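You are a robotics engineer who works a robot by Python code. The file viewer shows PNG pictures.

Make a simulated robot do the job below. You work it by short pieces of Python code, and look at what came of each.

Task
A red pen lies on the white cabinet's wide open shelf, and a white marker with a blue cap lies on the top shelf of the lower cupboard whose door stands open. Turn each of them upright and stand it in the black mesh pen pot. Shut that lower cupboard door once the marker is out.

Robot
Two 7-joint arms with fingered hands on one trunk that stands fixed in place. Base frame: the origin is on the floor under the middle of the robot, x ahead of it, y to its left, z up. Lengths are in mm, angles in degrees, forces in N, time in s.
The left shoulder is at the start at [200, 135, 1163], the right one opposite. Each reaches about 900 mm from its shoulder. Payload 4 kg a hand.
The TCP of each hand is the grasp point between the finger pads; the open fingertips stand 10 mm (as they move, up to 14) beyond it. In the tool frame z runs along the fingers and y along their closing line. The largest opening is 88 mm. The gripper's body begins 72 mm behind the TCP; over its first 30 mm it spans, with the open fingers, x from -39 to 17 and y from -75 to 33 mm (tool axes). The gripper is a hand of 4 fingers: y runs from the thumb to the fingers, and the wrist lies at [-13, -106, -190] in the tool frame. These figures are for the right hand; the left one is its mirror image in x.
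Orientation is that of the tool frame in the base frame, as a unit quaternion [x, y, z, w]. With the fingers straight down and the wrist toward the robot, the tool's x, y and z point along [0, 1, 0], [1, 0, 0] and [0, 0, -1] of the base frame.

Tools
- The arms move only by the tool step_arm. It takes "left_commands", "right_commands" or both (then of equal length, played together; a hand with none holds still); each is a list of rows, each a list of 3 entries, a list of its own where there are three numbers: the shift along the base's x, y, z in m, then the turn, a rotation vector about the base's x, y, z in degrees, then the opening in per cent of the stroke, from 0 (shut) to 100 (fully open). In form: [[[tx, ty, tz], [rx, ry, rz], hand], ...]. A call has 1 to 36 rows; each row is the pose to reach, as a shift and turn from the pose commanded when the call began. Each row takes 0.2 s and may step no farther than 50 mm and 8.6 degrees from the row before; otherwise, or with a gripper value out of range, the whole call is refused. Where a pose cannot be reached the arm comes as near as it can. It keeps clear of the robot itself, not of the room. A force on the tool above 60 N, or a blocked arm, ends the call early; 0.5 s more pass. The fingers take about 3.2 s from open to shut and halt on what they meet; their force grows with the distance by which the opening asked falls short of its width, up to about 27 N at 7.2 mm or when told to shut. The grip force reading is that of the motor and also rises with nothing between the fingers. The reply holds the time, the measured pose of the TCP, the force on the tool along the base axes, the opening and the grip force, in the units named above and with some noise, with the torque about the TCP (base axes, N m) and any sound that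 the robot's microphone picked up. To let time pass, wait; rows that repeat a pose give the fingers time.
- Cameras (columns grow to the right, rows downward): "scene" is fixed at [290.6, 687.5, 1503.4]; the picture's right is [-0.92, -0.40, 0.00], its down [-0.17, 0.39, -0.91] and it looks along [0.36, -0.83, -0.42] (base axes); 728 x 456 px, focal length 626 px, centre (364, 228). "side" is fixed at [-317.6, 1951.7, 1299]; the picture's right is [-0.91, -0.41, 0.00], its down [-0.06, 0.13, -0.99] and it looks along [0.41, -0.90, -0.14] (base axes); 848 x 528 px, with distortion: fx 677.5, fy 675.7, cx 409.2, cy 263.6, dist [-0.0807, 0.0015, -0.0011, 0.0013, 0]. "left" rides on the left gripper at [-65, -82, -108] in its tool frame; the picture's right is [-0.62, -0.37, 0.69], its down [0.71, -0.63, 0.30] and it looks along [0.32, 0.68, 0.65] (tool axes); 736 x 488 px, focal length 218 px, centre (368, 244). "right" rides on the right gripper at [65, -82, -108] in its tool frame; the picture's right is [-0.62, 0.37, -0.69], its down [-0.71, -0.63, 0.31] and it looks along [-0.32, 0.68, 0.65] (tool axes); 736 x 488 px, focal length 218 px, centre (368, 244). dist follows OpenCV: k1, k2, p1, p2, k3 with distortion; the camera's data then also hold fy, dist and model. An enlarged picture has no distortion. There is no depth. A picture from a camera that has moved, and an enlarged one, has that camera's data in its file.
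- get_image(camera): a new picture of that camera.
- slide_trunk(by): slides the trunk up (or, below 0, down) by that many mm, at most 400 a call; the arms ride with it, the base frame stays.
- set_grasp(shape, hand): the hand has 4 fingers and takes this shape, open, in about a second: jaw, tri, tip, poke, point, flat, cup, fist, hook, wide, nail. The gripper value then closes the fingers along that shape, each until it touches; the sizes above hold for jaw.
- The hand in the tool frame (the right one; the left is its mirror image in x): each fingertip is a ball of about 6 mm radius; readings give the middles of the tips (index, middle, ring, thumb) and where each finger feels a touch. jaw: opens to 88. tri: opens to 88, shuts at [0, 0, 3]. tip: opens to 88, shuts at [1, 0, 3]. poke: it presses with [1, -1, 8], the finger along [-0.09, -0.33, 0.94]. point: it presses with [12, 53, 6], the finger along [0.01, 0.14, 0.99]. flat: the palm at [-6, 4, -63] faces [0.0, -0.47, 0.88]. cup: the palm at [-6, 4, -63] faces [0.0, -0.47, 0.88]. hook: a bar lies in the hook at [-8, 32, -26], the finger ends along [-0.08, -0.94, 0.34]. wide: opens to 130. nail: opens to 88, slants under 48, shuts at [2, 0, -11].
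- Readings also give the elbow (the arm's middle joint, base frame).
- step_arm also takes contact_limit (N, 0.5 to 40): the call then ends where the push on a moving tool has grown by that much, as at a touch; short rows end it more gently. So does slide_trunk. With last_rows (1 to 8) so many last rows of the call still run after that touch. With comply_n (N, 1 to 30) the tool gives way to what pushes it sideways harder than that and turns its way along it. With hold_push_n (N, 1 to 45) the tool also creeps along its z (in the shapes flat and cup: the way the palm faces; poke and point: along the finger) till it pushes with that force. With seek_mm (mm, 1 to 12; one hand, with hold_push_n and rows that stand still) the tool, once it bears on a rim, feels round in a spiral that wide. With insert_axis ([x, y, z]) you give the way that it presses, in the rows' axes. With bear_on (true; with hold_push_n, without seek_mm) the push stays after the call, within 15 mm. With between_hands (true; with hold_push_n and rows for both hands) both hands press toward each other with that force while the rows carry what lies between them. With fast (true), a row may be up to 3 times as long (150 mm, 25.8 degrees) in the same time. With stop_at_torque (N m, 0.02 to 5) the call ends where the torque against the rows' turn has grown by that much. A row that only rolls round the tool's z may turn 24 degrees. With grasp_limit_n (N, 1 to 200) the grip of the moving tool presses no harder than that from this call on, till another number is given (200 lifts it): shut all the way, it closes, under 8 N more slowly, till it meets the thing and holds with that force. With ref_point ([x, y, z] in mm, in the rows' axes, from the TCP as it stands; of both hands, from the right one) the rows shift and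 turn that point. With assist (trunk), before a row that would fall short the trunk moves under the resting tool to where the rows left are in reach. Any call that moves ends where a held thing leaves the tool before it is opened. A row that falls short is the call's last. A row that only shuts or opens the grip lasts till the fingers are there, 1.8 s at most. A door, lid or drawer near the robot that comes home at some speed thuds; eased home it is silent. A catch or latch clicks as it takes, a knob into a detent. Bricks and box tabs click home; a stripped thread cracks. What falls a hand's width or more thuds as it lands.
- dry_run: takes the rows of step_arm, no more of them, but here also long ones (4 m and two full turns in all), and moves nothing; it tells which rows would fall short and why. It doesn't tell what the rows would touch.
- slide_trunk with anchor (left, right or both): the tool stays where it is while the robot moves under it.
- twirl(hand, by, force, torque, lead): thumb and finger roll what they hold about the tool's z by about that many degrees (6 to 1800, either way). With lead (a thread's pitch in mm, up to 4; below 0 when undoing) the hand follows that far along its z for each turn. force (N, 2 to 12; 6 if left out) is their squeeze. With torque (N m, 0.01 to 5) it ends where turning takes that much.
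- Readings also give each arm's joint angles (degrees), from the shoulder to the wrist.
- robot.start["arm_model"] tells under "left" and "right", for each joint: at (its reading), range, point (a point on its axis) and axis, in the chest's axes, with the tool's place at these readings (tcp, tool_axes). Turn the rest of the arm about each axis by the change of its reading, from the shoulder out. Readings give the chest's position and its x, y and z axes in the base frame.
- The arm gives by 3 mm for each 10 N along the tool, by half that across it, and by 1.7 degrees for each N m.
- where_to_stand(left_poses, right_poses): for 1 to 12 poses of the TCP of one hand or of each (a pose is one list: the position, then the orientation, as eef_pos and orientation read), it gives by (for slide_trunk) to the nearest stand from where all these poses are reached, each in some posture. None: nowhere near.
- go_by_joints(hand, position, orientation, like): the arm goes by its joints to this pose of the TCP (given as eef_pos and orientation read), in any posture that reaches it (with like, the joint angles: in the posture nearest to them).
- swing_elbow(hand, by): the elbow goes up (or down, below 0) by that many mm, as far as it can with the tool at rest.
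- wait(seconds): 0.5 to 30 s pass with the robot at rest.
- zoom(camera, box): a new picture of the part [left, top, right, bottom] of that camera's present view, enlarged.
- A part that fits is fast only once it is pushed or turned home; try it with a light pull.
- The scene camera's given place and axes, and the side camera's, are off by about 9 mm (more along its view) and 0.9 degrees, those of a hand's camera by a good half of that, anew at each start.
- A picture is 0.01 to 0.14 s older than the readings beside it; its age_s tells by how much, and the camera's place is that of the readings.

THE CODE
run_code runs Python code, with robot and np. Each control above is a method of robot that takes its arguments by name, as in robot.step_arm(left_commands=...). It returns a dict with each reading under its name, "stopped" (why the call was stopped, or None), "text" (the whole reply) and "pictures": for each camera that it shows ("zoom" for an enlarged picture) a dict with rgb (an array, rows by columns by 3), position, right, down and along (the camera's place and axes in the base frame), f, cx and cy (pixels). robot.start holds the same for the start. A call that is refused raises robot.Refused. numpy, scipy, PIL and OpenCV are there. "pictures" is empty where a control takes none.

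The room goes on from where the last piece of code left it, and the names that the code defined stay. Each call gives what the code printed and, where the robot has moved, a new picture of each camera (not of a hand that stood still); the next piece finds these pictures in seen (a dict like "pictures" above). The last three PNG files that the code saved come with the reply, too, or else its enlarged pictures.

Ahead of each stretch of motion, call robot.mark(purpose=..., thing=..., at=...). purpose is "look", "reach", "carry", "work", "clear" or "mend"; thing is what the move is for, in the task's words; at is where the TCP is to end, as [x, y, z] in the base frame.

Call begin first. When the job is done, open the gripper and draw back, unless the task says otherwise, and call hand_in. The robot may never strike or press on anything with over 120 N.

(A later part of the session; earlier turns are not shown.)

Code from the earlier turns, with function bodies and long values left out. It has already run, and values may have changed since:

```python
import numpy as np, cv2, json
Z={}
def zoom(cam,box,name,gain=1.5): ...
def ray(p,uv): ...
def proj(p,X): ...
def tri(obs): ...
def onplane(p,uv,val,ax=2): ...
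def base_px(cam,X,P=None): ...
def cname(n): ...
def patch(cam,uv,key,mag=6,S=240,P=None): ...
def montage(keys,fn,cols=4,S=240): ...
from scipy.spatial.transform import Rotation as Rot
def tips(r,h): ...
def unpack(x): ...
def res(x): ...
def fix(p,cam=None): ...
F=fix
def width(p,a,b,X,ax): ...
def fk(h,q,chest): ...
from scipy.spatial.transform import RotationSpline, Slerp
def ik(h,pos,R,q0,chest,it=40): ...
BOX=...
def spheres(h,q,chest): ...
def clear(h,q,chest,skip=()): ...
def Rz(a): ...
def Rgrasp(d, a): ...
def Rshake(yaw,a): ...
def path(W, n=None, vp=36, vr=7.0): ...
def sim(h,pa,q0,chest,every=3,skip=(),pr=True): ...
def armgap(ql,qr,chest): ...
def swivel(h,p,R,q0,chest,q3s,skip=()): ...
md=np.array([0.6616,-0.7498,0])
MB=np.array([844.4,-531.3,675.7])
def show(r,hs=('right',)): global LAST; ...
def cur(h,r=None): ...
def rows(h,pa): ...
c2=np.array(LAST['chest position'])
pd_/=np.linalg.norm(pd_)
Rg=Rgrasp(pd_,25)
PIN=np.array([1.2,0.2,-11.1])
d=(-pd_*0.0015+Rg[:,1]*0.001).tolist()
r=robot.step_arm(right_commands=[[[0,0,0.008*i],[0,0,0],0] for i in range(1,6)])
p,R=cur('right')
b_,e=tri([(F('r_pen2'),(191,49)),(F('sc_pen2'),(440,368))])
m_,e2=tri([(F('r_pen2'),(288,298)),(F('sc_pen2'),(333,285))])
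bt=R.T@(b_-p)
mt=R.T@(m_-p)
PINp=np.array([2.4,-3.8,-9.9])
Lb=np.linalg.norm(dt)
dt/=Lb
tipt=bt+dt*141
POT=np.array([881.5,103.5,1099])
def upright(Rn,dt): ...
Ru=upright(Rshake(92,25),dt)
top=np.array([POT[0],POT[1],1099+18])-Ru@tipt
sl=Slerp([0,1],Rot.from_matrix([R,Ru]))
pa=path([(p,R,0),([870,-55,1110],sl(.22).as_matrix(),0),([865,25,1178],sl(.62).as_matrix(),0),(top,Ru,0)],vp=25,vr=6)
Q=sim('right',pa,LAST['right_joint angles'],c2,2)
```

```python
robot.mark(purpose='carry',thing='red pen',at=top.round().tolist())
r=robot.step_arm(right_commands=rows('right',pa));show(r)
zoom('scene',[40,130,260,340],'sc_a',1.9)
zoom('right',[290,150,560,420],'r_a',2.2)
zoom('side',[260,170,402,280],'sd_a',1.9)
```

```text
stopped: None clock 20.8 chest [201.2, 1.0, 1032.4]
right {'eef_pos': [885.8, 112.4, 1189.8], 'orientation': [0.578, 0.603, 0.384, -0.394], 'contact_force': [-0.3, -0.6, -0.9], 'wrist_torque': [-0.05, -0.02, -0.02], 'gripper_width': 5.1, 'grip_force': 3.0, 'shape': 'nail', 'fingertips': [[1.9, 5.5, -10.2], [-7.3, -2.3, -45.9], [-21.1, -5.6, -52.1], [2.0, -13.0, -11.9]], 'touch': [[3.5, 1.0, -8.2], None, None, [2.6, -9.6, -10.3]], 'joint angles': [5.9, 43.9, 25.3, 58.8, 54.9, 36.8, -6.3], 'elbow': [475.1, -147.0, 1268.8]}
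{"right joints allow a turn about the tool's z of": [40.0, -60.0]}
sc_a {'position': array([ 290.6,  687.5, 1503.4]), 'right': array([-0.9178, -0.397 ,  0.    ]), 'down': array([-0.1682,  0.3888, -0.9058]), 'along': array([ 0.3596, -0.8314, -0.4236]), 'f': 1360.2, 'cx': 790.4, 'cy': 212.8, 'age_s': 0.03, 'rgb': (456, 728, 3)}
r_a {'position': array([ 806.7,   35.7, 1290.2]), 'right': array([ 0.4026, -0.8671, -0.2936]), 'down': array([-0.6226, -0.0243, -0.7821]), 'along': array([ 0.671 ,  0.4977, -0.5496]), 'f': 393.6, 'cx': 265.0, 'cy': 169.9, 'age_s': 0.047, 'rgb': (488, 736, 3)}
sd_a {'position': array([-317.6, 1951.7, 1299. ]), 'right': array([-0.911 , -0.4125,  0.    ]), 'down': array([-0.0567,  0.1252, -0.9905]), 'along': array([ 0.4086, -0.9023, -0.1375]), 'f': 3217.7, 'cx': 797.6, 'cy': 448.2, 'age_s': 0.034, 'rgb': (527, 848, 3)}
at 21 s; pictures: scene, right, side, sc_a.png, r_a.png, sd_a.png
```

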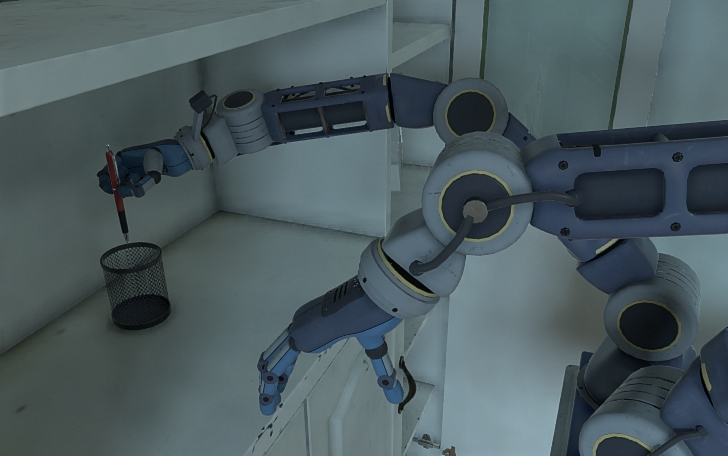

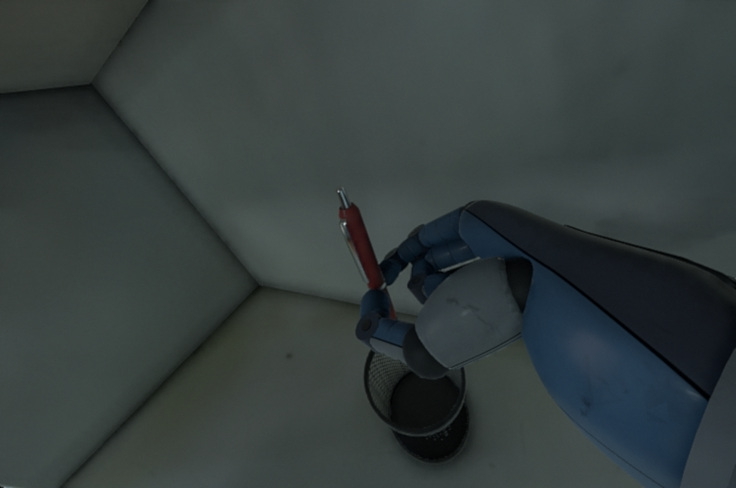

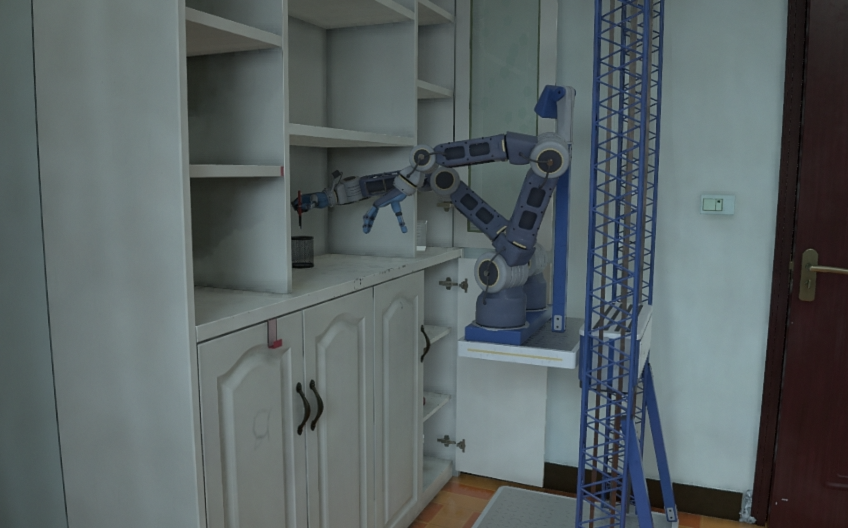

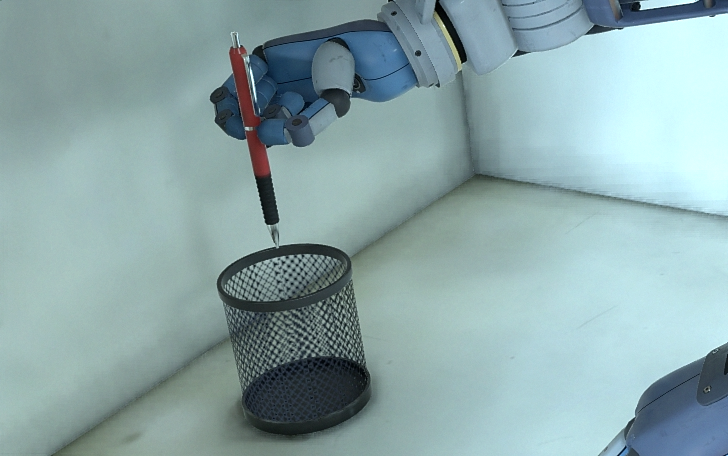

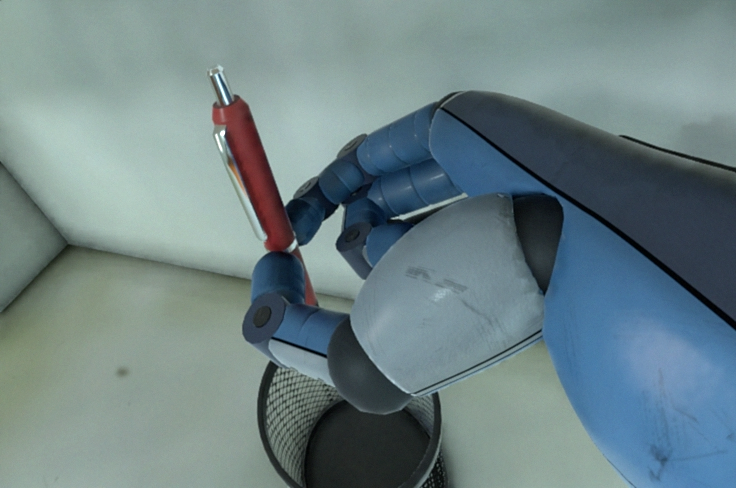

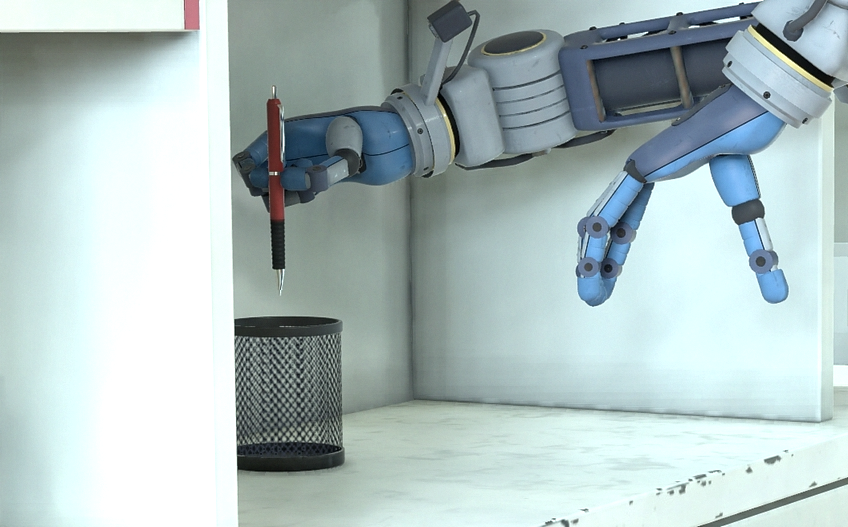

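```python
p,R=cur('right');pin=p+R@PINp;print(pin)
R2=Rot.from_euler('x',-14,degrees=True).as_matrix()@R
end=np.array([POT[0],POT[1]+10,1122])-R2@PINp
pa=path([(p,R,0),(end,R2,0)],vp=10,vr=3)
sim('right',pa,LAST['right_joint angles'],c2,20)
robot.mark(purpose='carry',thing='red pen',at=end.round().tolist())
r=robot.step_arm(right_commands=rows('right',pa),contact_limit=3);show(r)
zoom('scene',[50,190,230,340],'sc_a',1.9)
zoom('side',[260,190,402,280],'sd_a',1.9)
```

```text
[ 882.25994092  104.11435018 1195.88489841]
0 [ 886.  113. 1187.] [ 6. 44. 25. 59. 54. 37. -6.] err 0.0 elb [ 474. -147. 1269.] [(55, 'back', 'palm'), (74, 'pot', 'palm')]
9 [ 885.  120. 1114.] [ 0. 45. 18. 62. 46. 33. -6.] err 0.0 elb [ 478. -124. 1265.] [(14, 'pot', 'palm'), (55, 'back', 'palm')]
stopped: None clock 24.4 chest [201.2, 1.0, 1032.4]
right {'eef_pos': [885.6, 119.5, 1112.8], 'orientation': [0.621, 0.646, 0.306, -0.322], 'contact_force': [-0.4, 0.8, -1.1], 'wrist_torque': [-0.01, -0.01, -0.02], 'gripper_width': 5.1, 'grip_force': 3.0, 'shape': 'nail', 'fingertips': [[1.9, 5.5, -10.2], [-7.3, -2.3, -45.9], [-21.1, -5.6, -52.1], [2.0, -13.0, -11.9]], 'touch': [[2.9, 0.9, -8.8], None, None, [2.1, -9.3, -9.6]], 'joint angles': [0.5, 44.2, 18.4, 62.4, 46.1, 33.3, -6.2], 'elbow': [474.0, -125.8, 1266.8]}
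{"right joints allow a turn about the tool's z of": [50.0, -70.0]}
sc_a {'position': array([ 290.6,  687.5, 1503.4]), 'right': array([-0.9178, -0.397 ,  0.    ]), 'down': array([-0.1682,  0.3888, -0.9058]), 'along': array([ 0.3596, -0.8314, -0.4236]), 'f': 1904.3, 'cx': 1045.0, 'cy': 115.5, 'age_s': 0.019, 'rgb': (456, 728, 3)}
sd_a {'position': array([-317.6, 1951.7, 1299. ]), 'right': array([-0.911 , -0.4125,  0.    ]), 'down': array([-0.0567,  0.1252, -0.9905]), 'along': array([ 0.4086, -0.9023, -0.1375]), 'f': 3935.5, 'cx': 880.7, 'cy': 430.6, 'age_s': 0.023, 'rgb': (527, 848, 3)}
at 24 s; pictures: scene, right, side, sc_a.png, sd_a.png
```

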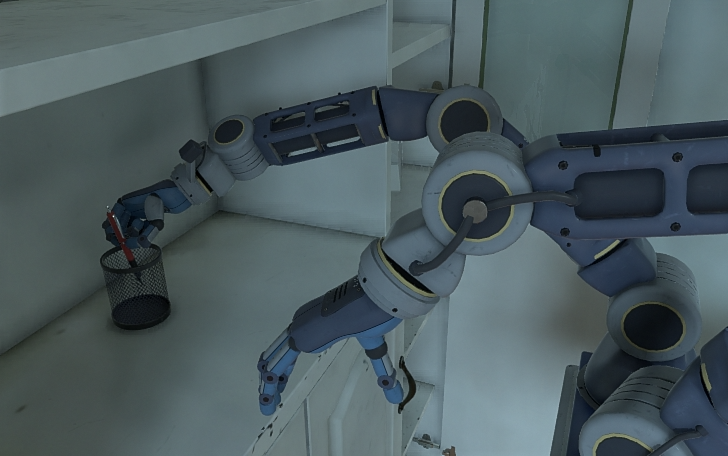

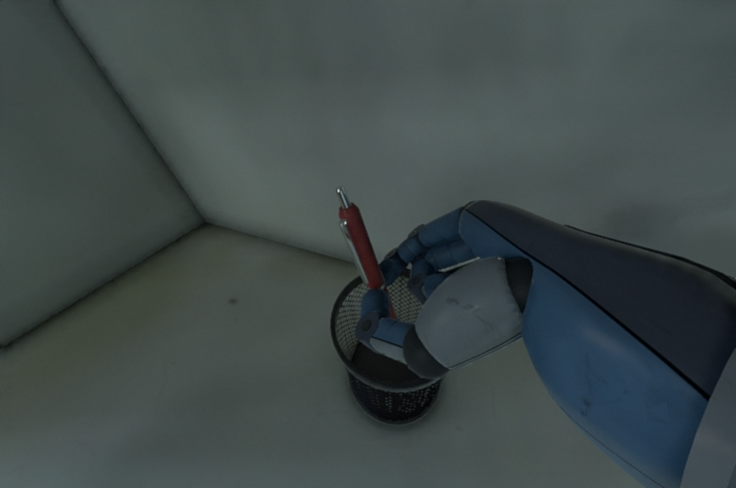

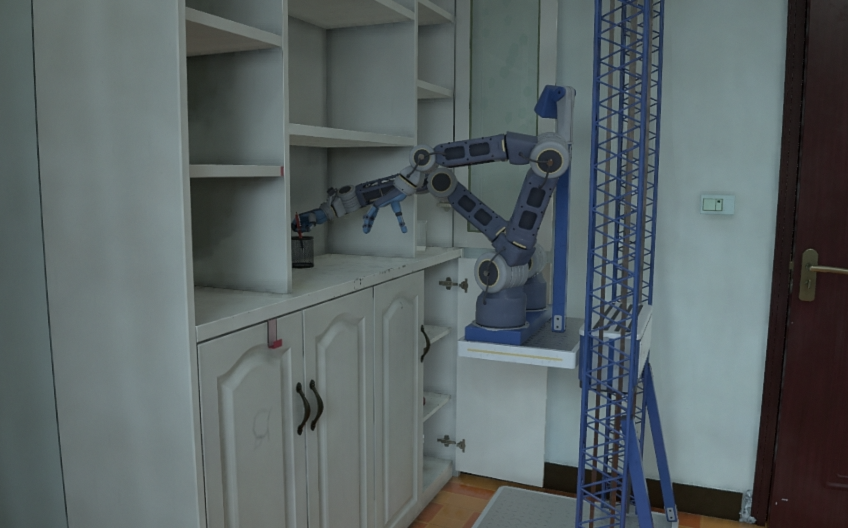

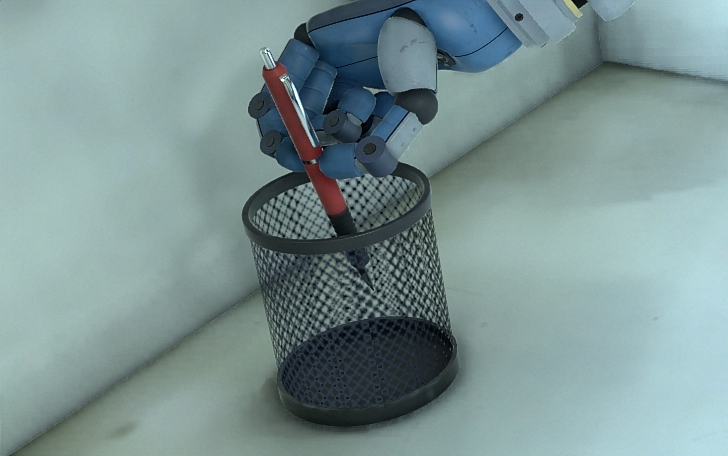

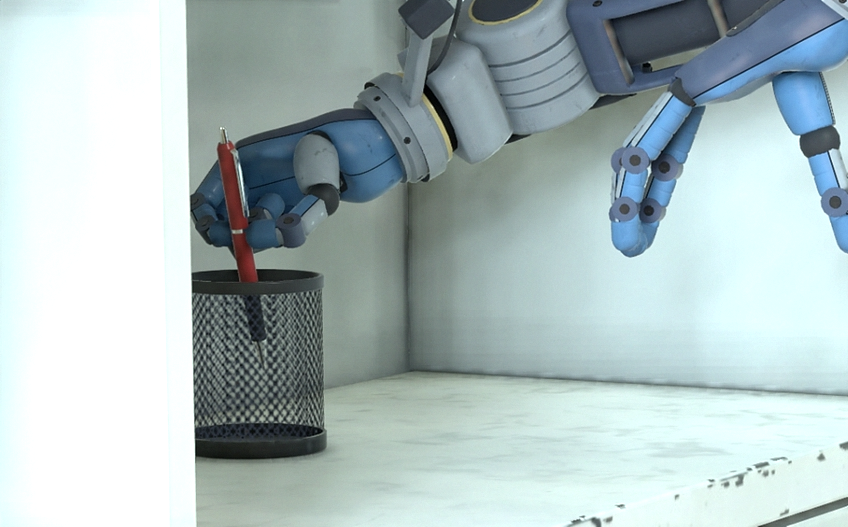

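```python
robot.mark(purpose='clear',thing='red pen',at=[885,120,1108])
r=robot.step_arm(right_commands=[[[0,0,-0.005],[0,0,0],0],[[0,0,-0.005],[0,0,0],24]]);show(r)
zoom('scene',[50,190,230,340],'sc_a',1.9)
zoom('right',[290,220,500,440],'r_a',2.2)
```

```text
stopped: None clock 25.8 chest [201.2, 1.0, 1032.4]
right {'eef_pos': [885.6, 118.8, 1109.6], 'orientation': [0.621, 0.646, 0.306, -0.322], 'contact_force': [-0.4, 0.2, -0.3], 'wrist_torque': [0.02, 0.02, -0.01], 'gripper_width': 22.0, 'grip_force': 0.1, 'shape': 'nail', 'fingertips': [[1.5, 16.2, -10.2], [-7.4, -2.8, -40.3], [-21.5, -5.5, -47.2], [1.0, -18.1, -10.7]], 'joint angles': [0.7, 44.4, 18.8, 62.8, 46.3, 32.7, -6.8], 'elbow': [478.8, -126.5, 1265.3]}
{"right joints allow a turn about the tool's z of": [50.0, -70.0]}
sc_a {'position': array([ 290.6,  687.5, 1503.4]), 'right': array([-0.9178, -0.397 ,  0.    ]), 'down': array([-0.1682,  0.3888, -0.9058]), 'along': array([ 0.3596, -0.8314, -0.4236]), 'f': 1904.3, 'cx': 1045.0, 'cy': 115.5, 'age_s': 0.036, 'rgb': (456, 728, 3)}
r_a {'position': array([ 805.3,   70. , 1226.4]), 'right': array([ 0.4043, -0.9115, -0.0755]), 'down': array([-0.6256, -0.2154, -0.7498]), 'along': array([ 0.6672,  0.3504, -0.6573]), 'f': 483.0, 'cx': 308.1, 'cy': 53.2, 'age_s': 0.019, 'rgb': (488, 736, 3)}
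at 26 s; pictures: scene, right, side, sc_a.png, r_a.png
```

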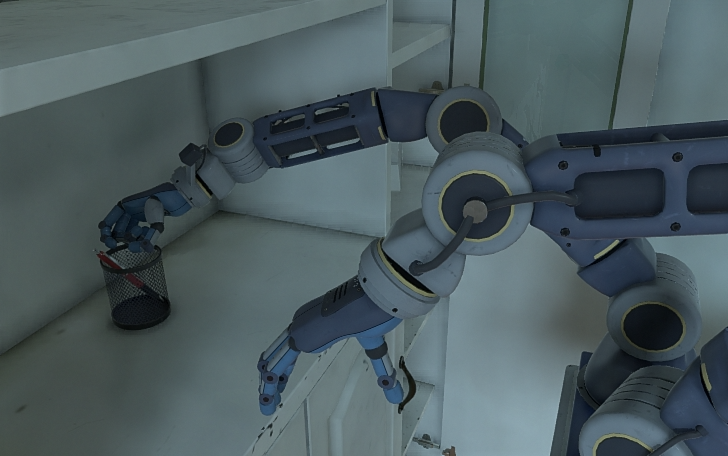

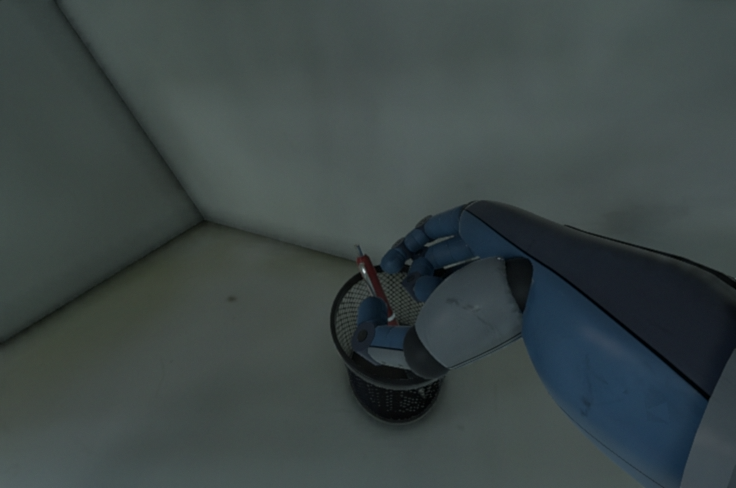

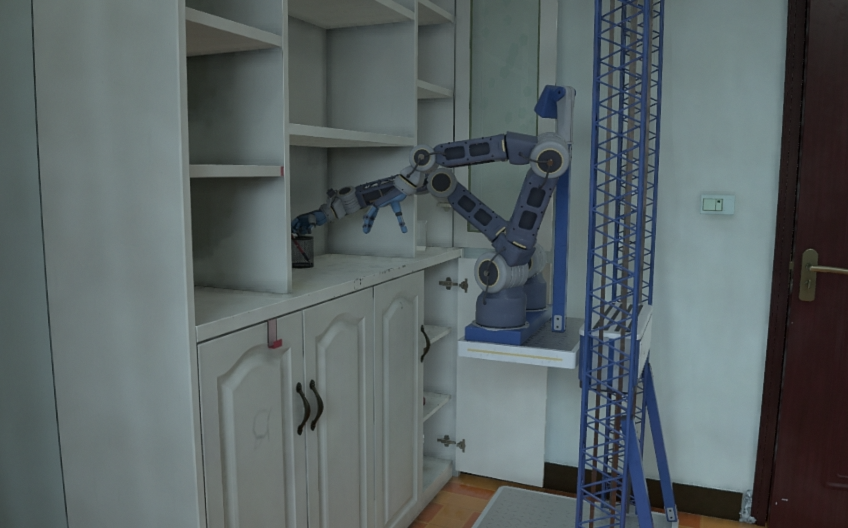

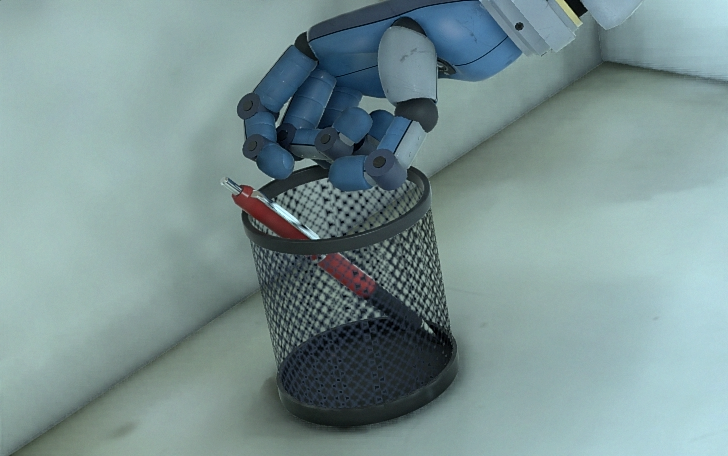

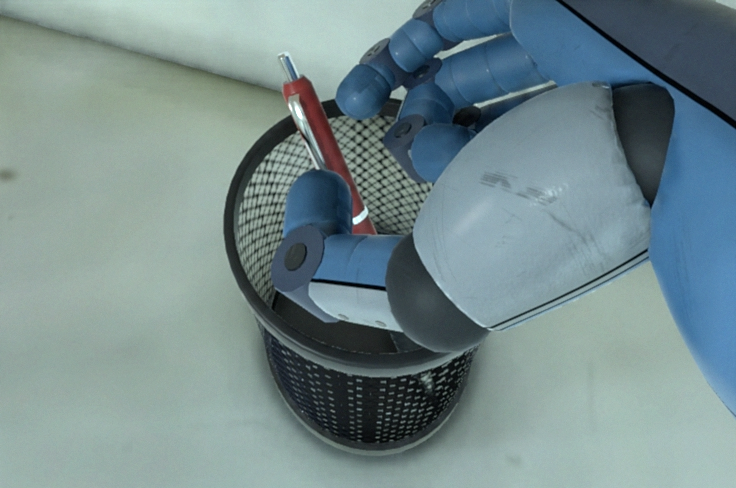

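```python
pb,e=tri([(F('sc_a'),(223,181)),(F('r_a'),(283,57))]);pm,e2=tri([(F('sc_a'),(318,254)),(F('r_a'),(359,221))]);v=(pb-pm)/np.linalg.norm(pb-pm);print(pb,e,pm,e2,'lean',np.degrees(np.arccos(v[2])),'tip',pb-141*v)
print('handles',onplane(F(seen['left'],'left'),(405,305),601,0) if 'left' in seen else None)
p,R=cur('right')
Rm=Rgrasp(md,25);sl=Slerp([0,1],Rot.from_matrix([R,Rm]))
OUT=np.array([510,-370,1135.])
pa=path([(p,R,24),(p+[-25,-20,38],sl(.03).as_matrix(),24),([690,10,1150],sl(.4).as_matrix(),30),([535,-170,1140],sl(.8).as_matrix(),36),(OUT,Rm,36)])
Q=sim('right',pa,LAST['right_joint angles'],c2,2)
print([int(armgap(LAST['left_joint angles'],b,c2)) for b in Q])
for dz in range(0,401,50):print(dz,clear('right',Q[-1],c2-[0,0,dz])[:2],clear('left',LAST['left_joint angles'],c2-[0,0,dz])[:1])
c3=c2-[0,0,400];GM=MB-md*79;preM=GM-Rm[:,2]*60
pb_=path([(OUT-[0,0,400],Rm,36),(preM,Rm,36),(GM-Rm@PIN,Rm,36)]);Qb=sim('right',pb_,Q[-1],c3,2)
print(robot.dry_run(right_commands=rows('right',pa))['text'])
```

```text
[ 907.7  139.7 1119.8] [1.0, 1.0] [ 891.2  109.3 1070.3] [1.8, 1.8] lean 34.94473012023124 tip [ 869.17386694   68.71851849 1004.22160083]
handles [601.  563.6 703.9]
0 [ 881.  115. 1119.] [ 1. 44. 18. 62. 46. 34. -6.] err 0.1 elb [ 474. -127. 1270.] [(20, 'pot', 'palm'), (59, 'back', 'palm')]
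2 [ 846.   90. 1148.] [ 4. 36. 19. 70. 45. 36. -9.] err 0.0 elb [ 438. -140. 1306.] [(56, 'pot', 'palm'), (61, 'ushelf', 'fore')]
4 [ 783.   60. 1149.] [  9.  25.  21.  85.  45.  35. -19.] err 0.0 elb [ 381. -151. 1346.] [(52, 'ushelf', 'fore'), (78, 'pot', 'palm')]
6 [ 722.   30. 1150.] [ 13.  14.  22.  97.  43.  35. -28.] err 0.0 elb [ 320. -149. 1374.] [(53, 'ushelf', 'wrist'), (108, 'divider', 'wrist')]
8 [ 666.   -9. 1150.] [ 17.   4.  21. 107.  41.  37. -39.] err 0.0 elb [ 259. -140. 1390.] [(62, 'ushelf', 'wrist'), (108, 'divider', 'wrist')]
10 [ 613.  -54. 1147.] [ 21.  -6.  18. 116.  42.  40. -52.] err 0.0 elb [ 202. -124. 1395.] [(99, 'ushelf', 'wrist'), (116, 'divider', 'wrist')]
12 [ 568. -105. 1144.] [ 23. -14.  12. 123.  43.  43. -66.] err 0.0 elb [ 156. -109. 1391.] [(121, 'divider', 'wrist'), (138, 'ushelf', 'wrist')]
14 [ 536. -166. 1140.] [ 24. -18.   4. 126.  42.  46. -81.] err 0.0 elb [ 133. -103. 1387.] [(105, 'divider', 'palm'), (129, 'rsec', 'palm')]
16 [ 522. -233. 1138.] [ 26. -16.  -6. 126.  41.  49. -95.] err 0.0 elb [ 138. -110. 1389.] [(85, 'divider', 'palm'), (101, 'rsec', 'palm')]
18 [ 513. -301. 1136.] [  28.  -12.  -15.  123.   42.   52. -110.] err 0.0 elb [ 157. -124. 1392.] [(90, 'divider', 'palm'), (96, 'rsec', 'palm')]
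20 [ 510. -359. 1135.] [  29.   -7.  -21.  118.   45.   55. -122.] err 0.0 elb [ 184. -142. 1395.] [(101, 'rsec', 'palm'), (106, 'divider', 'palm')]
21 [ 510. -370. 1135.] [  30.   -6.  -22.  117.   45.   56. -124.] err 0.2 elb [ 190. -146. 1395.] [(102, 'rsec', 'palm'), (111, 'divider', 'palm')]
[149, 149, 149, 149, 149, 149, 149, 149, 149, 149, 149, 149, 149, 149, 149, 149, 149, 149, 149, 149, 149, 149]
0 [(102, 'rsec', 'palm'), (111, 'divider', 'palm')] [(200, 'ldiv', 'palm')]
50 [(102, 'rsec', 'palm'), (111, 'divider', 'palm')] [(165, 'counter', 'palm')]
100 [(95, 'counter', 'palm'), (102, 'rsec', 'palm')] [(126, 'counter', 'palm')]
150 [(64, 'counter', 'palm'), (102, 'rsec', 'palm')] [(95, 'counter', 'palm')]
200 [(54, 'counter', 'palm'), (95, 'cdoors', 'palm')] [(80, 'counter', 'palm')]
250 [(57, 'counter', 'palm'), (91, 'cdoors', 'palm')] [(80, 'counter', 'palm')]
300 [(82, 'counter', 'palm'), (91, 'cdoors', 'palm')] [(84, 'cdoors', 'palm')]
350 [(91, 'cdoors', 'palm'), (100, 'handle', 'palm')] [(84, 'cdoors', 'palm')]
400 [(81, 'handle', 'palm'), (91, 'cdoors', 'palm')] [(84, 'cdoors', 'palm')]
0 [ 522. -372.  735.] [  29.   -4.  -22.  116.   46.   56. -124.] err 0.3 elb [ 199. -151.  995.] [(78, 'handle', 'palm'), (84, 'cdoors', 'palm')]
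2 [ 579. -384.  735.] [  27.    3.  -20.  108.   48.   54. -121.] err 0.0 elb [ 243. -172.  991.] [(70, 'cdoors', 'palm'), (85, 'handle', 'palm')]
4 [ 648. -401.  734.] [  26.   13.  -18.   96.   50.   55. -117.] err 0.0 elb [ 299. -197.  976.] [(43, 'counter', 'wrist'), (89, 'cdoors', 'palm')]
6 [ 715. -422.  733.] [  26.   24.  -18.   80.   50.   57. -111.] err 0.0 elb [ 356. -223.  948.] [(8, 'counter', 'wrist'), (58, 'rsec', 'wrist')]
8 [ 777. -455.  729.] [  27.   37.  -18.   60.   50.   63. -105.] err 0.1 elb [ 412. -259.  899.] [(8, 'counter', 'fore'), (47, 'rsec', 'wrist')]
10 [ 794. -473.  677.] [  29.   43.  -16.   59.   53.   59. -108.] err 0.0 elb [ 431. -277.  874.] [(42, 'lshelf', 'palm'), (47, 'counter', 'fore')]
11 [ 796. -477.  666.] [  29.   44.  -16.   59.   53.   59. -109.] err 0.1 elb [ 433. -280.  870.] [(31, 'lshelf', 'palm'), (55, 'counter', 'fore')]
every row is in reach
right fingertips at the last pose, as now bent (base frame): [[519.0, -353.0, 1143.0], [501.0, -363.0, 1174.0], [505.0, -373.0, 1186.0], [493.0, -377.0, 1144.0]]
at 26 s; pictures: scene, side
```

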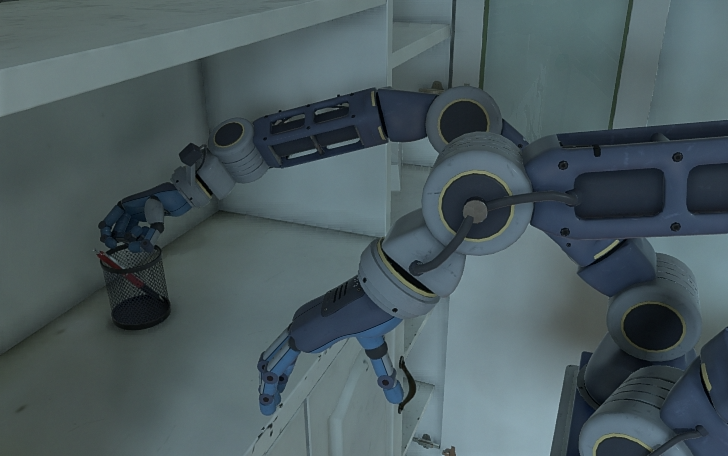

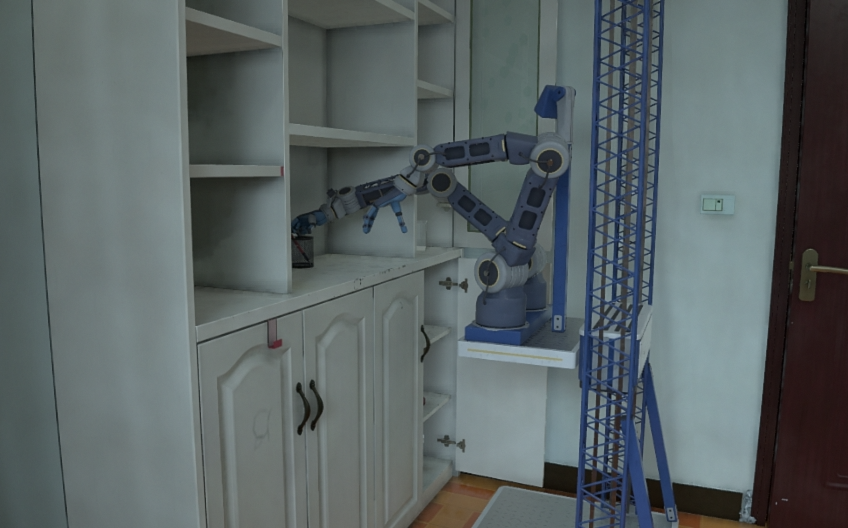

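```python
Rin=Rot.from_euler('y',-12,degrees=True).as_matrix()@Rm
sl=Slerp([0,1],Rot.from_matrix([R,Rin]));OUT=np.array([520,-380,1116.])
pa=path([(p,R,24),(p+[-25,-20,38],sl(.03).as_matrix(),24),([690,10,1148],sl(.4).as_matrix(),30),([545,-170,1132],sl(.8).as_matrix(),36),(OUT,Rin,36)])
Q=sim('right',pa,LAST['right_joint angles'],c2,pr=False)
mc=min(clear('right',q,c2,skip=('pot',))[0] for q in Q);mc2=min(clear('right',Q[-1],c2-[0,0,dz])[0] for dz in range(0,401,25));print(mc,mc2)
assert mc[0]>30 and mc2[0]>30
robot.mark(purpose='clear',thing='red pen',at=OUT.tolist())
r=robot.step_arm(right_commands=rows('right',pa));show(r)
assert r['stopped'] is None and np.linalg.norm(cur('right')[0]-OUT)<6
robot.mark(purpose='reach',thing='white marker with a blue cap',at=(OUT-[0,0,400]).tolist())
r=robot.slide_trunk(by=-400);show(r,('left','right'))
```

```text
(56, 'ushelf', 'fore') (56, 'counter', 'palm')
stopped: None clock 31.4 chest [200.7, 0.8, 1032.5]
right {'eef_pos': [522.2, -377.3, 1116.1], 'orientation': [0.408, 0.865, -0.042, 0.289], 'contact_force': [0.7, 0.0, 0.3], 'wrist_torque': [0.0, 0.03, 0.01], 'gripper_width': 31.9, 'grip_force': 0.0, 'shape': 'nail', 'fingertips': [[1.6, 22.6, -11.4], [-7.4, -2.8, -40.3], [-21.3, -6.5, -46.3], [1.1, -22.5, -12.1]], 'joint angles': [24.8, -4.0, -32.3, 124.2, 64.9, 55.1, -146.5], 'elbow': [195.3, -154.2, 1393.6]}
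{"right joints allow a turn about the tool's z of": [80.0, -80.0]}
stopped: None clock 36.6 chest [201.3, 1.1, 632.4]
left {'eef_pos': [475.7, 315.6, 751.5], 'orientation': [0.59, 0.808, -0.001, 0.002], 'contact_force': [0.0, -0.2, -0.3], 'wrist_torque': [0.02, 0.04, 0.04], 'gripper_width': 87.6, 'grip_force': 0.1, 'shape': 'jaw', 'fingertips': [[-4.5, 49.0, 1.6], [8.5, 49.6, 2.7], [22.3, 49.8, 0.3], [0.0, -49.5, 0.8]], 'joint angles': [-22.8, -32.1, -41.2, 123.8, -26.5, 45.1, 9.8], 'elbow': [56.6, 222.5, 953.3]}
right {'eef_pos': [520.6, -377.5, 717.5], 'orientation': [0.408, 0.865, -0.042, 0.289], 'contact_force': [0.3, -0.2, -0.2], 'wrist_torque': [0.02, 0.02, 0.03], 'gripper_width': 31.9, 'grip_force': 0.0, 'shape': 'nail', 'fingertips': [[1.6, 22.6, -11.4], [-7.4, -2.8, -40.3], [-21.3, -6.5, -46.3], [1.1, -22.5, -12.1]], 'joint angles': [25.0, -4.2, -32.0, 124.0, 64.6, 55.2, -146.1], 'elbow': [197.2, -155.1, 994.7]}
at 37 s; pictures: scene, right, left, side
```

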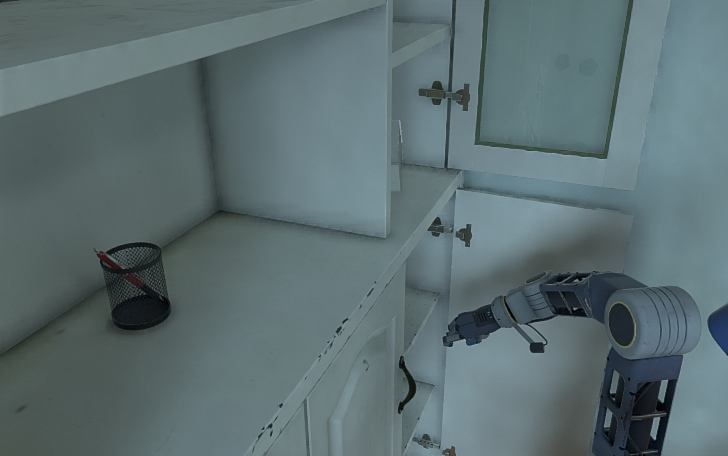

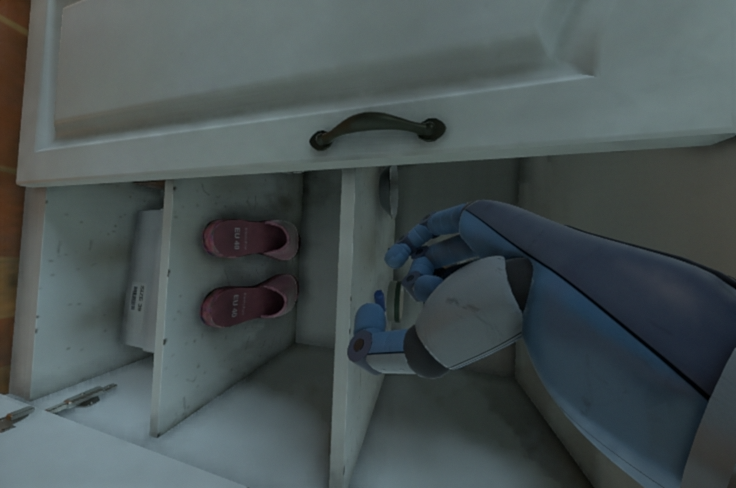

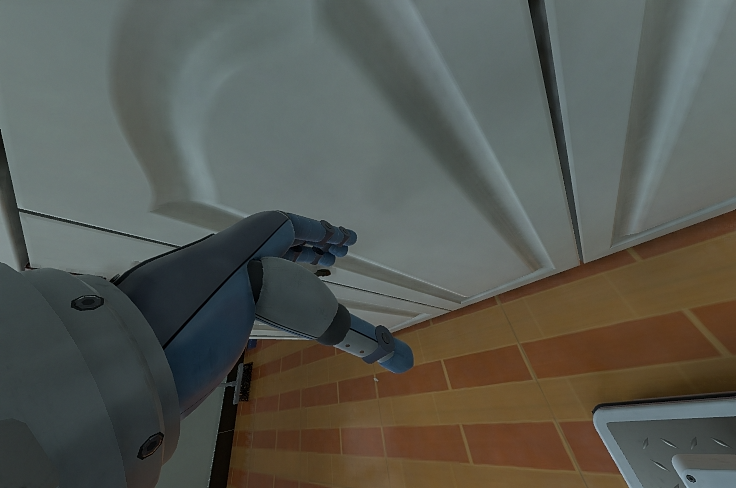

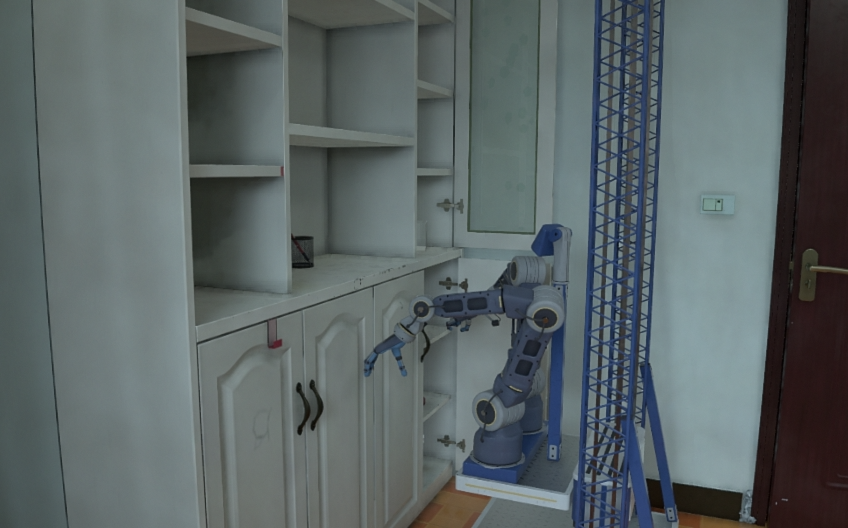

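```python
Z['r_full3']=seen['right']
zoom('right',[320,255,442,336],'r_mk4',2.4)
zoom('scene',[560,160,700,270],'sc_edge',1.6)
zoom('side',[420,200,620,330],'sd_b',1.6)
print(proj(F('r_mk4'),[[749.9,-424.3,675.7],[634,-400,666.7],[634,-450,666.7]]))
print('ceiling',onplane(F('r_full3'),(517,180),992,0),onplane(F('r_full3'),(590,487),-645,1))
```

```text
r_mk4 {'position': array([ 377.9, -354.1,  758.4]), 'right': array([0.2545, 0.0338, 0.9665]), 'down': array([ 0.0407, -0.9988,  0.0243]), 'along': array([ 0.9662,  0.0331, -0.2556]), 'f': 1311.9, 'cx': 289.7, 'cy': -66.3, 'age_s': 0.047, 'rgb': (488, 736, 3)}
sc_edge {'position': array([ 290.6,  687.5, 1503.4]), 'right': array([-0.9178, -0.397 ,  0.    ]), 'down': array([-0.1682,  0.3888, -0.9058]), 'along': array([ 0.3596, -0.8314, -0.4236]), 'f': 2596.8, 'cx': -738.7, 'cy': 281.9, 'age_s': 0.03, 'rgb': (456, 728, 3)}
sd_b {'position': array([-317.6, 1951.7, 1299. ]), 'right': array([-0.911 , -0.4125,  0.    ]), 'down': array([-0.0567,  0.1252, -0.9905]), 'along': array([ 0.4086, -0.9023, -0.1375]), 'f': 2715.8, 'cx': -23.5, 'cy': 257.3, 'age_s': 0.034, 'rgb': (527, 848, 3)}
[[353.1258199  229.10694323]
 [191.66705676 205.31661706]
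 [181.57783533 463.25177683]]
ceiling [ 992.  -166.2  963.7] [ 740.7 -645.   961.4]
at 37 s; pictures: r_mk4.png, sc_edge.png, sd_b.png
```

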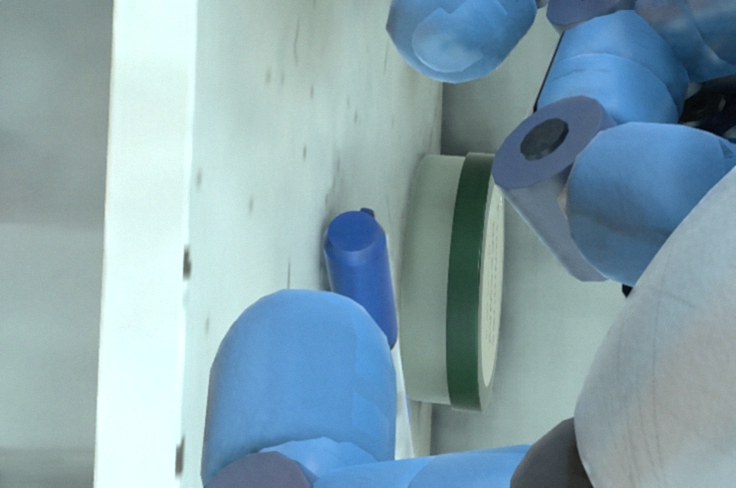

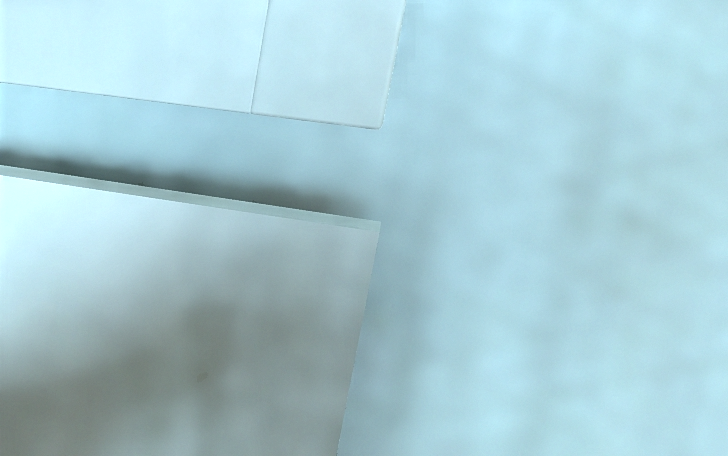

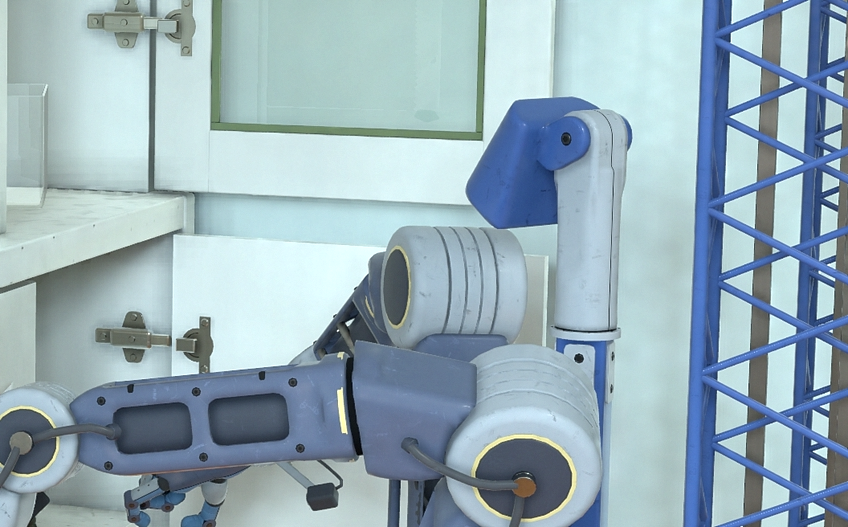

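```python
BOX['counter']=([597,-665,962],[1000,950,1002.4])
print('door corner',tri([(F('sc_edge'),(378,231)),(F('sd_b'),(545,257))]),onplane(F('sc_edge'),(378,231),962),onplane(F('sc_edge'),(380,221),962))
c3=np.array(LAST['chest position']);p,R=cur('right')
GM=MB-md*78;PIN=np.array([1.5,0,-11.7]);TG=GM-Rm@PIN;preM=TG-Rm[:,2]*24
pa=path([(p,R,36),([690,-425,708],Rot.from_euler('y',-7,degrees=True).as_matrix()@Rm,36),(preM+[-15,8,10],Rm,36),(preM,Rm,36)],vp=30)
Q=sim('right',pa,LAST['right_joint angles'],c3,1)
assert min(clear('right',q,c3)[0][0] for q in Q)>25
robot.mark(purpose='reach',thing='white marker with a blue cap',at=preM.round().tolist())
r=robot.step_arm(right_commands=rows('right',pa));show(r);print(tips(r,'right')[[0,3]])
zoom('right',[270,190,470,370],'r_mk5',2.4)
```

```text
door corner (array([ 224.5, -618.2,  962.3]), [0.2, 0.2]) [ 224.6 -618.4  962. ] [ 223.9 -631.8  962. ]
0 [ 530. -379.  717.] [  25.   -3.  -32.  123.   65.   55. -146.] err 0.2 elb [ 205. -157.  994.] [(85, 'handle', 'palm'), (93, 'cdoors', 'palm')]
1 [ 549. -383.  717.] [  24.   -0.  -31.  120.   66.   54. -145.] err 0.0 elb [ 220. -163.  994.] [(84, 'handle', 'palm'), (85, 'cdoors', 'palm')]
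2 [ 577. -390.  716.] [  23.    4.  -30.  116.   68.   54. -143.] err 0.0 elb [ 244. -172.  991.] [(79, 'cdoors', 'palm'), (89, 'handle', 'palm')]
3 [ 605. -398.  714.] [  22.    8.  -29.  112.   69.   53. -142.] err 0.0 elb [ 268. -180.  986.] [(83, 'cdoors', 'palm'), (84, 'lshelf', 'palm')]
4 [ 633. -406.  712.] [  22.   12.  -28.  107.   70.   53. -140.] err 0.0 elb [ 292. -189.  979.] [(77, 'lshelf', 'palm'), (91, 'cdoors', 'palm')]
5 [ 660. -415.  710.] [  21.   16.  -28.  101.   69.   54. -136.] err 0.0 elb [ 317. -197.  970.] [(75, 'lshelf', 'palm'), (81, 'counter', 'wrist')]
6 [ 688. -424.  708.] [  21.   21.  -28.   94.   67.   55. -131.] err 0.0 elb [ 343. -206.  958.] [(60, 'counter', 'wrist'), (73, 'lshelf', 'palm')]
7 [ 715. -434.  706.] [  20.   26.  -28.   86.   65.   57. -125.] err 0.0 elb [ 370. -216.  942.] [(43, 'counter', 'wrist'), (71, 'lshelf', 'palm')]
8 [ 741. -446.  704.] [  21.   32.  -29.   77.   62.   60. -119.] err 0.0 elb [ 397. -227.  922.] [(31, 'counter', 'fore'), (68, 'lshelf', 'palm')]
9 [ 767. -458.  699.] [  22.   38.  -29.   67.   61.   63. -113.] err 0.0 elb [ 422. -242.  898.] [(26, 'counter', 'fore'), (63, 'cdoors', 'elbow')]
10 [ 783. -466.  693.] [  23.   42.  -29.   61.   61.   64. -111.] err 0.0 elb [ 436. -253.  881.] [(32, 'counter', 'fore'), (56, 'cdoors', 'elbow')]
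11 [ 790. -470.  687.] [  23.   43.  -29.   59.   61.   64. -111.] err 0.2 elb [ 441. -257.  873.] [(36, 'counter', 'fore'), (52, 'lshelf', 'palm')]
stopped: None clock 40.2 chest [201.5, 1.0, 632.4]
right {'eef_pos': [790.6, -471.4, 687.1], 'orientation': [0.399, 0.891, -0.091, 0.197], 'contact_force': [0.7, 0.3, 0.4], 'wrist_torque': [0.02, -0.02, -0.01], 'gripper_width': 31.9, 'grip_force': 0.0, 'shape': 'nail', 'fingertips': [[1.6, 22.6, -11.4], [-7.4, -2.8, -40.3], [-21.3, -6.5, -46.3], [1.1, -22.5, -12.1]], 'joint angles': [24.2, 43.0, -27.2, 58.4, 59.8, 63.7, -110.4], 'elbow': [437.9, -260.8, 875.3]}
{"right joints allow a turn about the tool's z of": [80.0, -30.0]}
[[ 803.33630296 -451.64863883  696.63678767]
 [ 769.76532076 -481.75836516  697.70614974]]
r_mk5 {'position': array([ 660.5, -446.7,  758.2]), 'right': array([0.4568, 0.0481, 0.8883]), 'down': array([ 0.0452, -0.9985,  0.0308]), 'along': array([ 0.8884,  0.0261, -0.4583]), 'f': 590.3, 'cx': 362.6, 'cy': 146.4, 'age_s': 0.016, 'rgb': (488, 736, 3)}
at 40 s; pictures: scene, right, side, r_mk5.png
```

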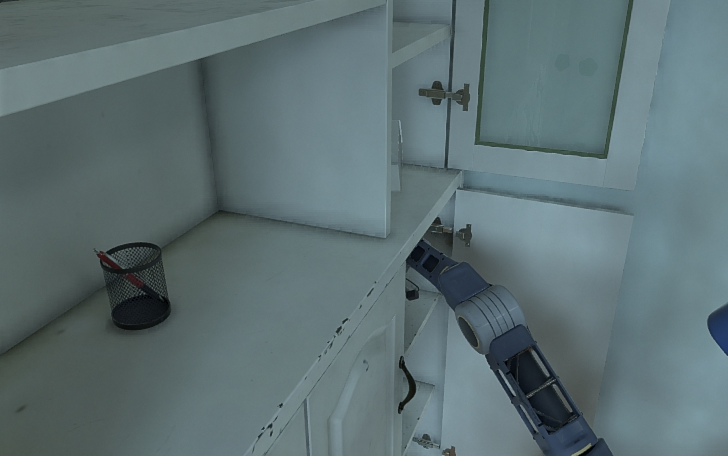

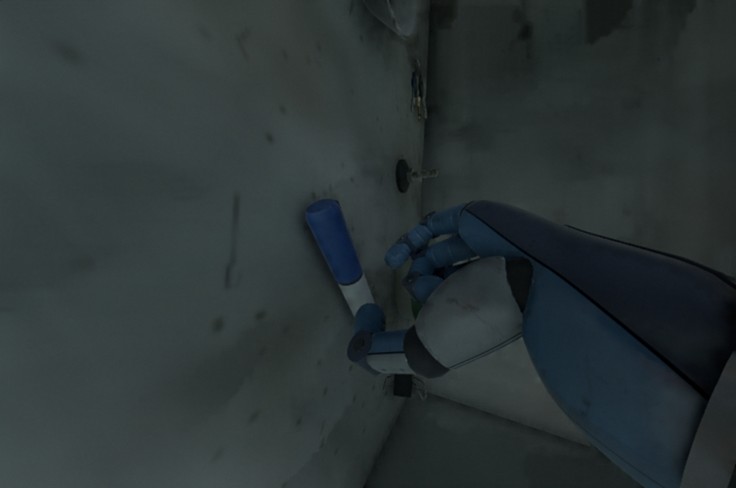

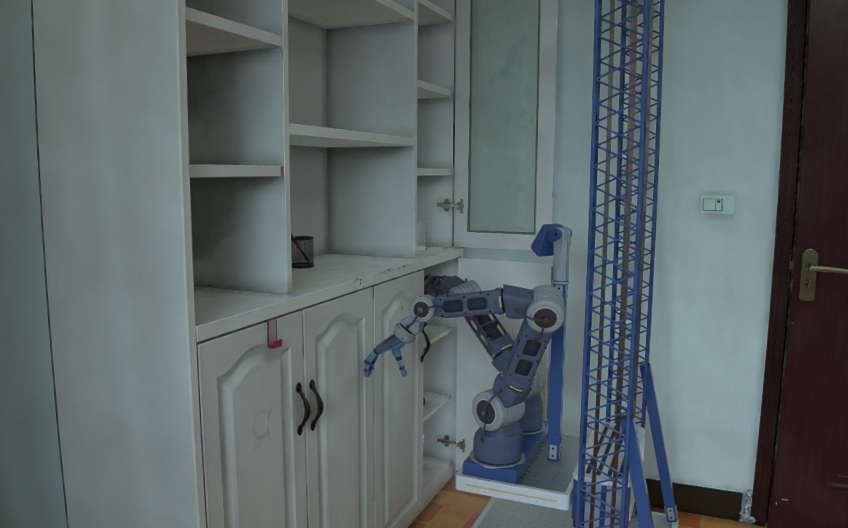

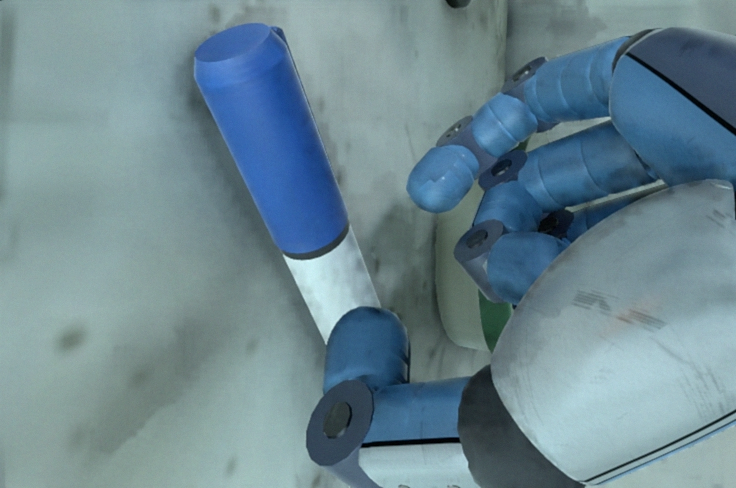

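```python
ce,e=tri([(F('r_mk5'),(233,43)),(F('r_mk4'),(351,231)),(F('r_mk3'),(194,250))]);print(ce,e)
cj,e=tri([(F('r_mk5'),(316,238)),(F('r_mk3'),(279,275))]);print(cj,e)
print(proj(F('r_mk5'),[MB-md*143,MB-md*88,GM,MB-md*50]))
print(width(F('r_mk5'),(283,255),(350,226),cj,md),width(F('r_mk5'),(194,80),(290,50),ce+md*5,md))
print(onplane(F('r_mk5'),(233,43),675.7),onplane(F('r_mk5'),(316,238),675.7),onplane(F('r_mk5'),(349,315),675.7))
```

```text
[ 754.6 -426.2  674. ] [0.1, 0.3, 0.3]
[ 788.3 -465.4  674.1] [0.4, 0.4]
[[223.30919707  24.99352329]
 [317.27274953 237.46475259]
 [329.92082588 266.06469652]
 [360.50018751 335.21102385]]
17.05688583022333 18.979336622325476
[ 752.7 -426.7  675.7] [ 785.6 -465.4  675.7] [ 804.  -486.9  675.7]
at 40 s; pictures: none, as the robot has not moved
```

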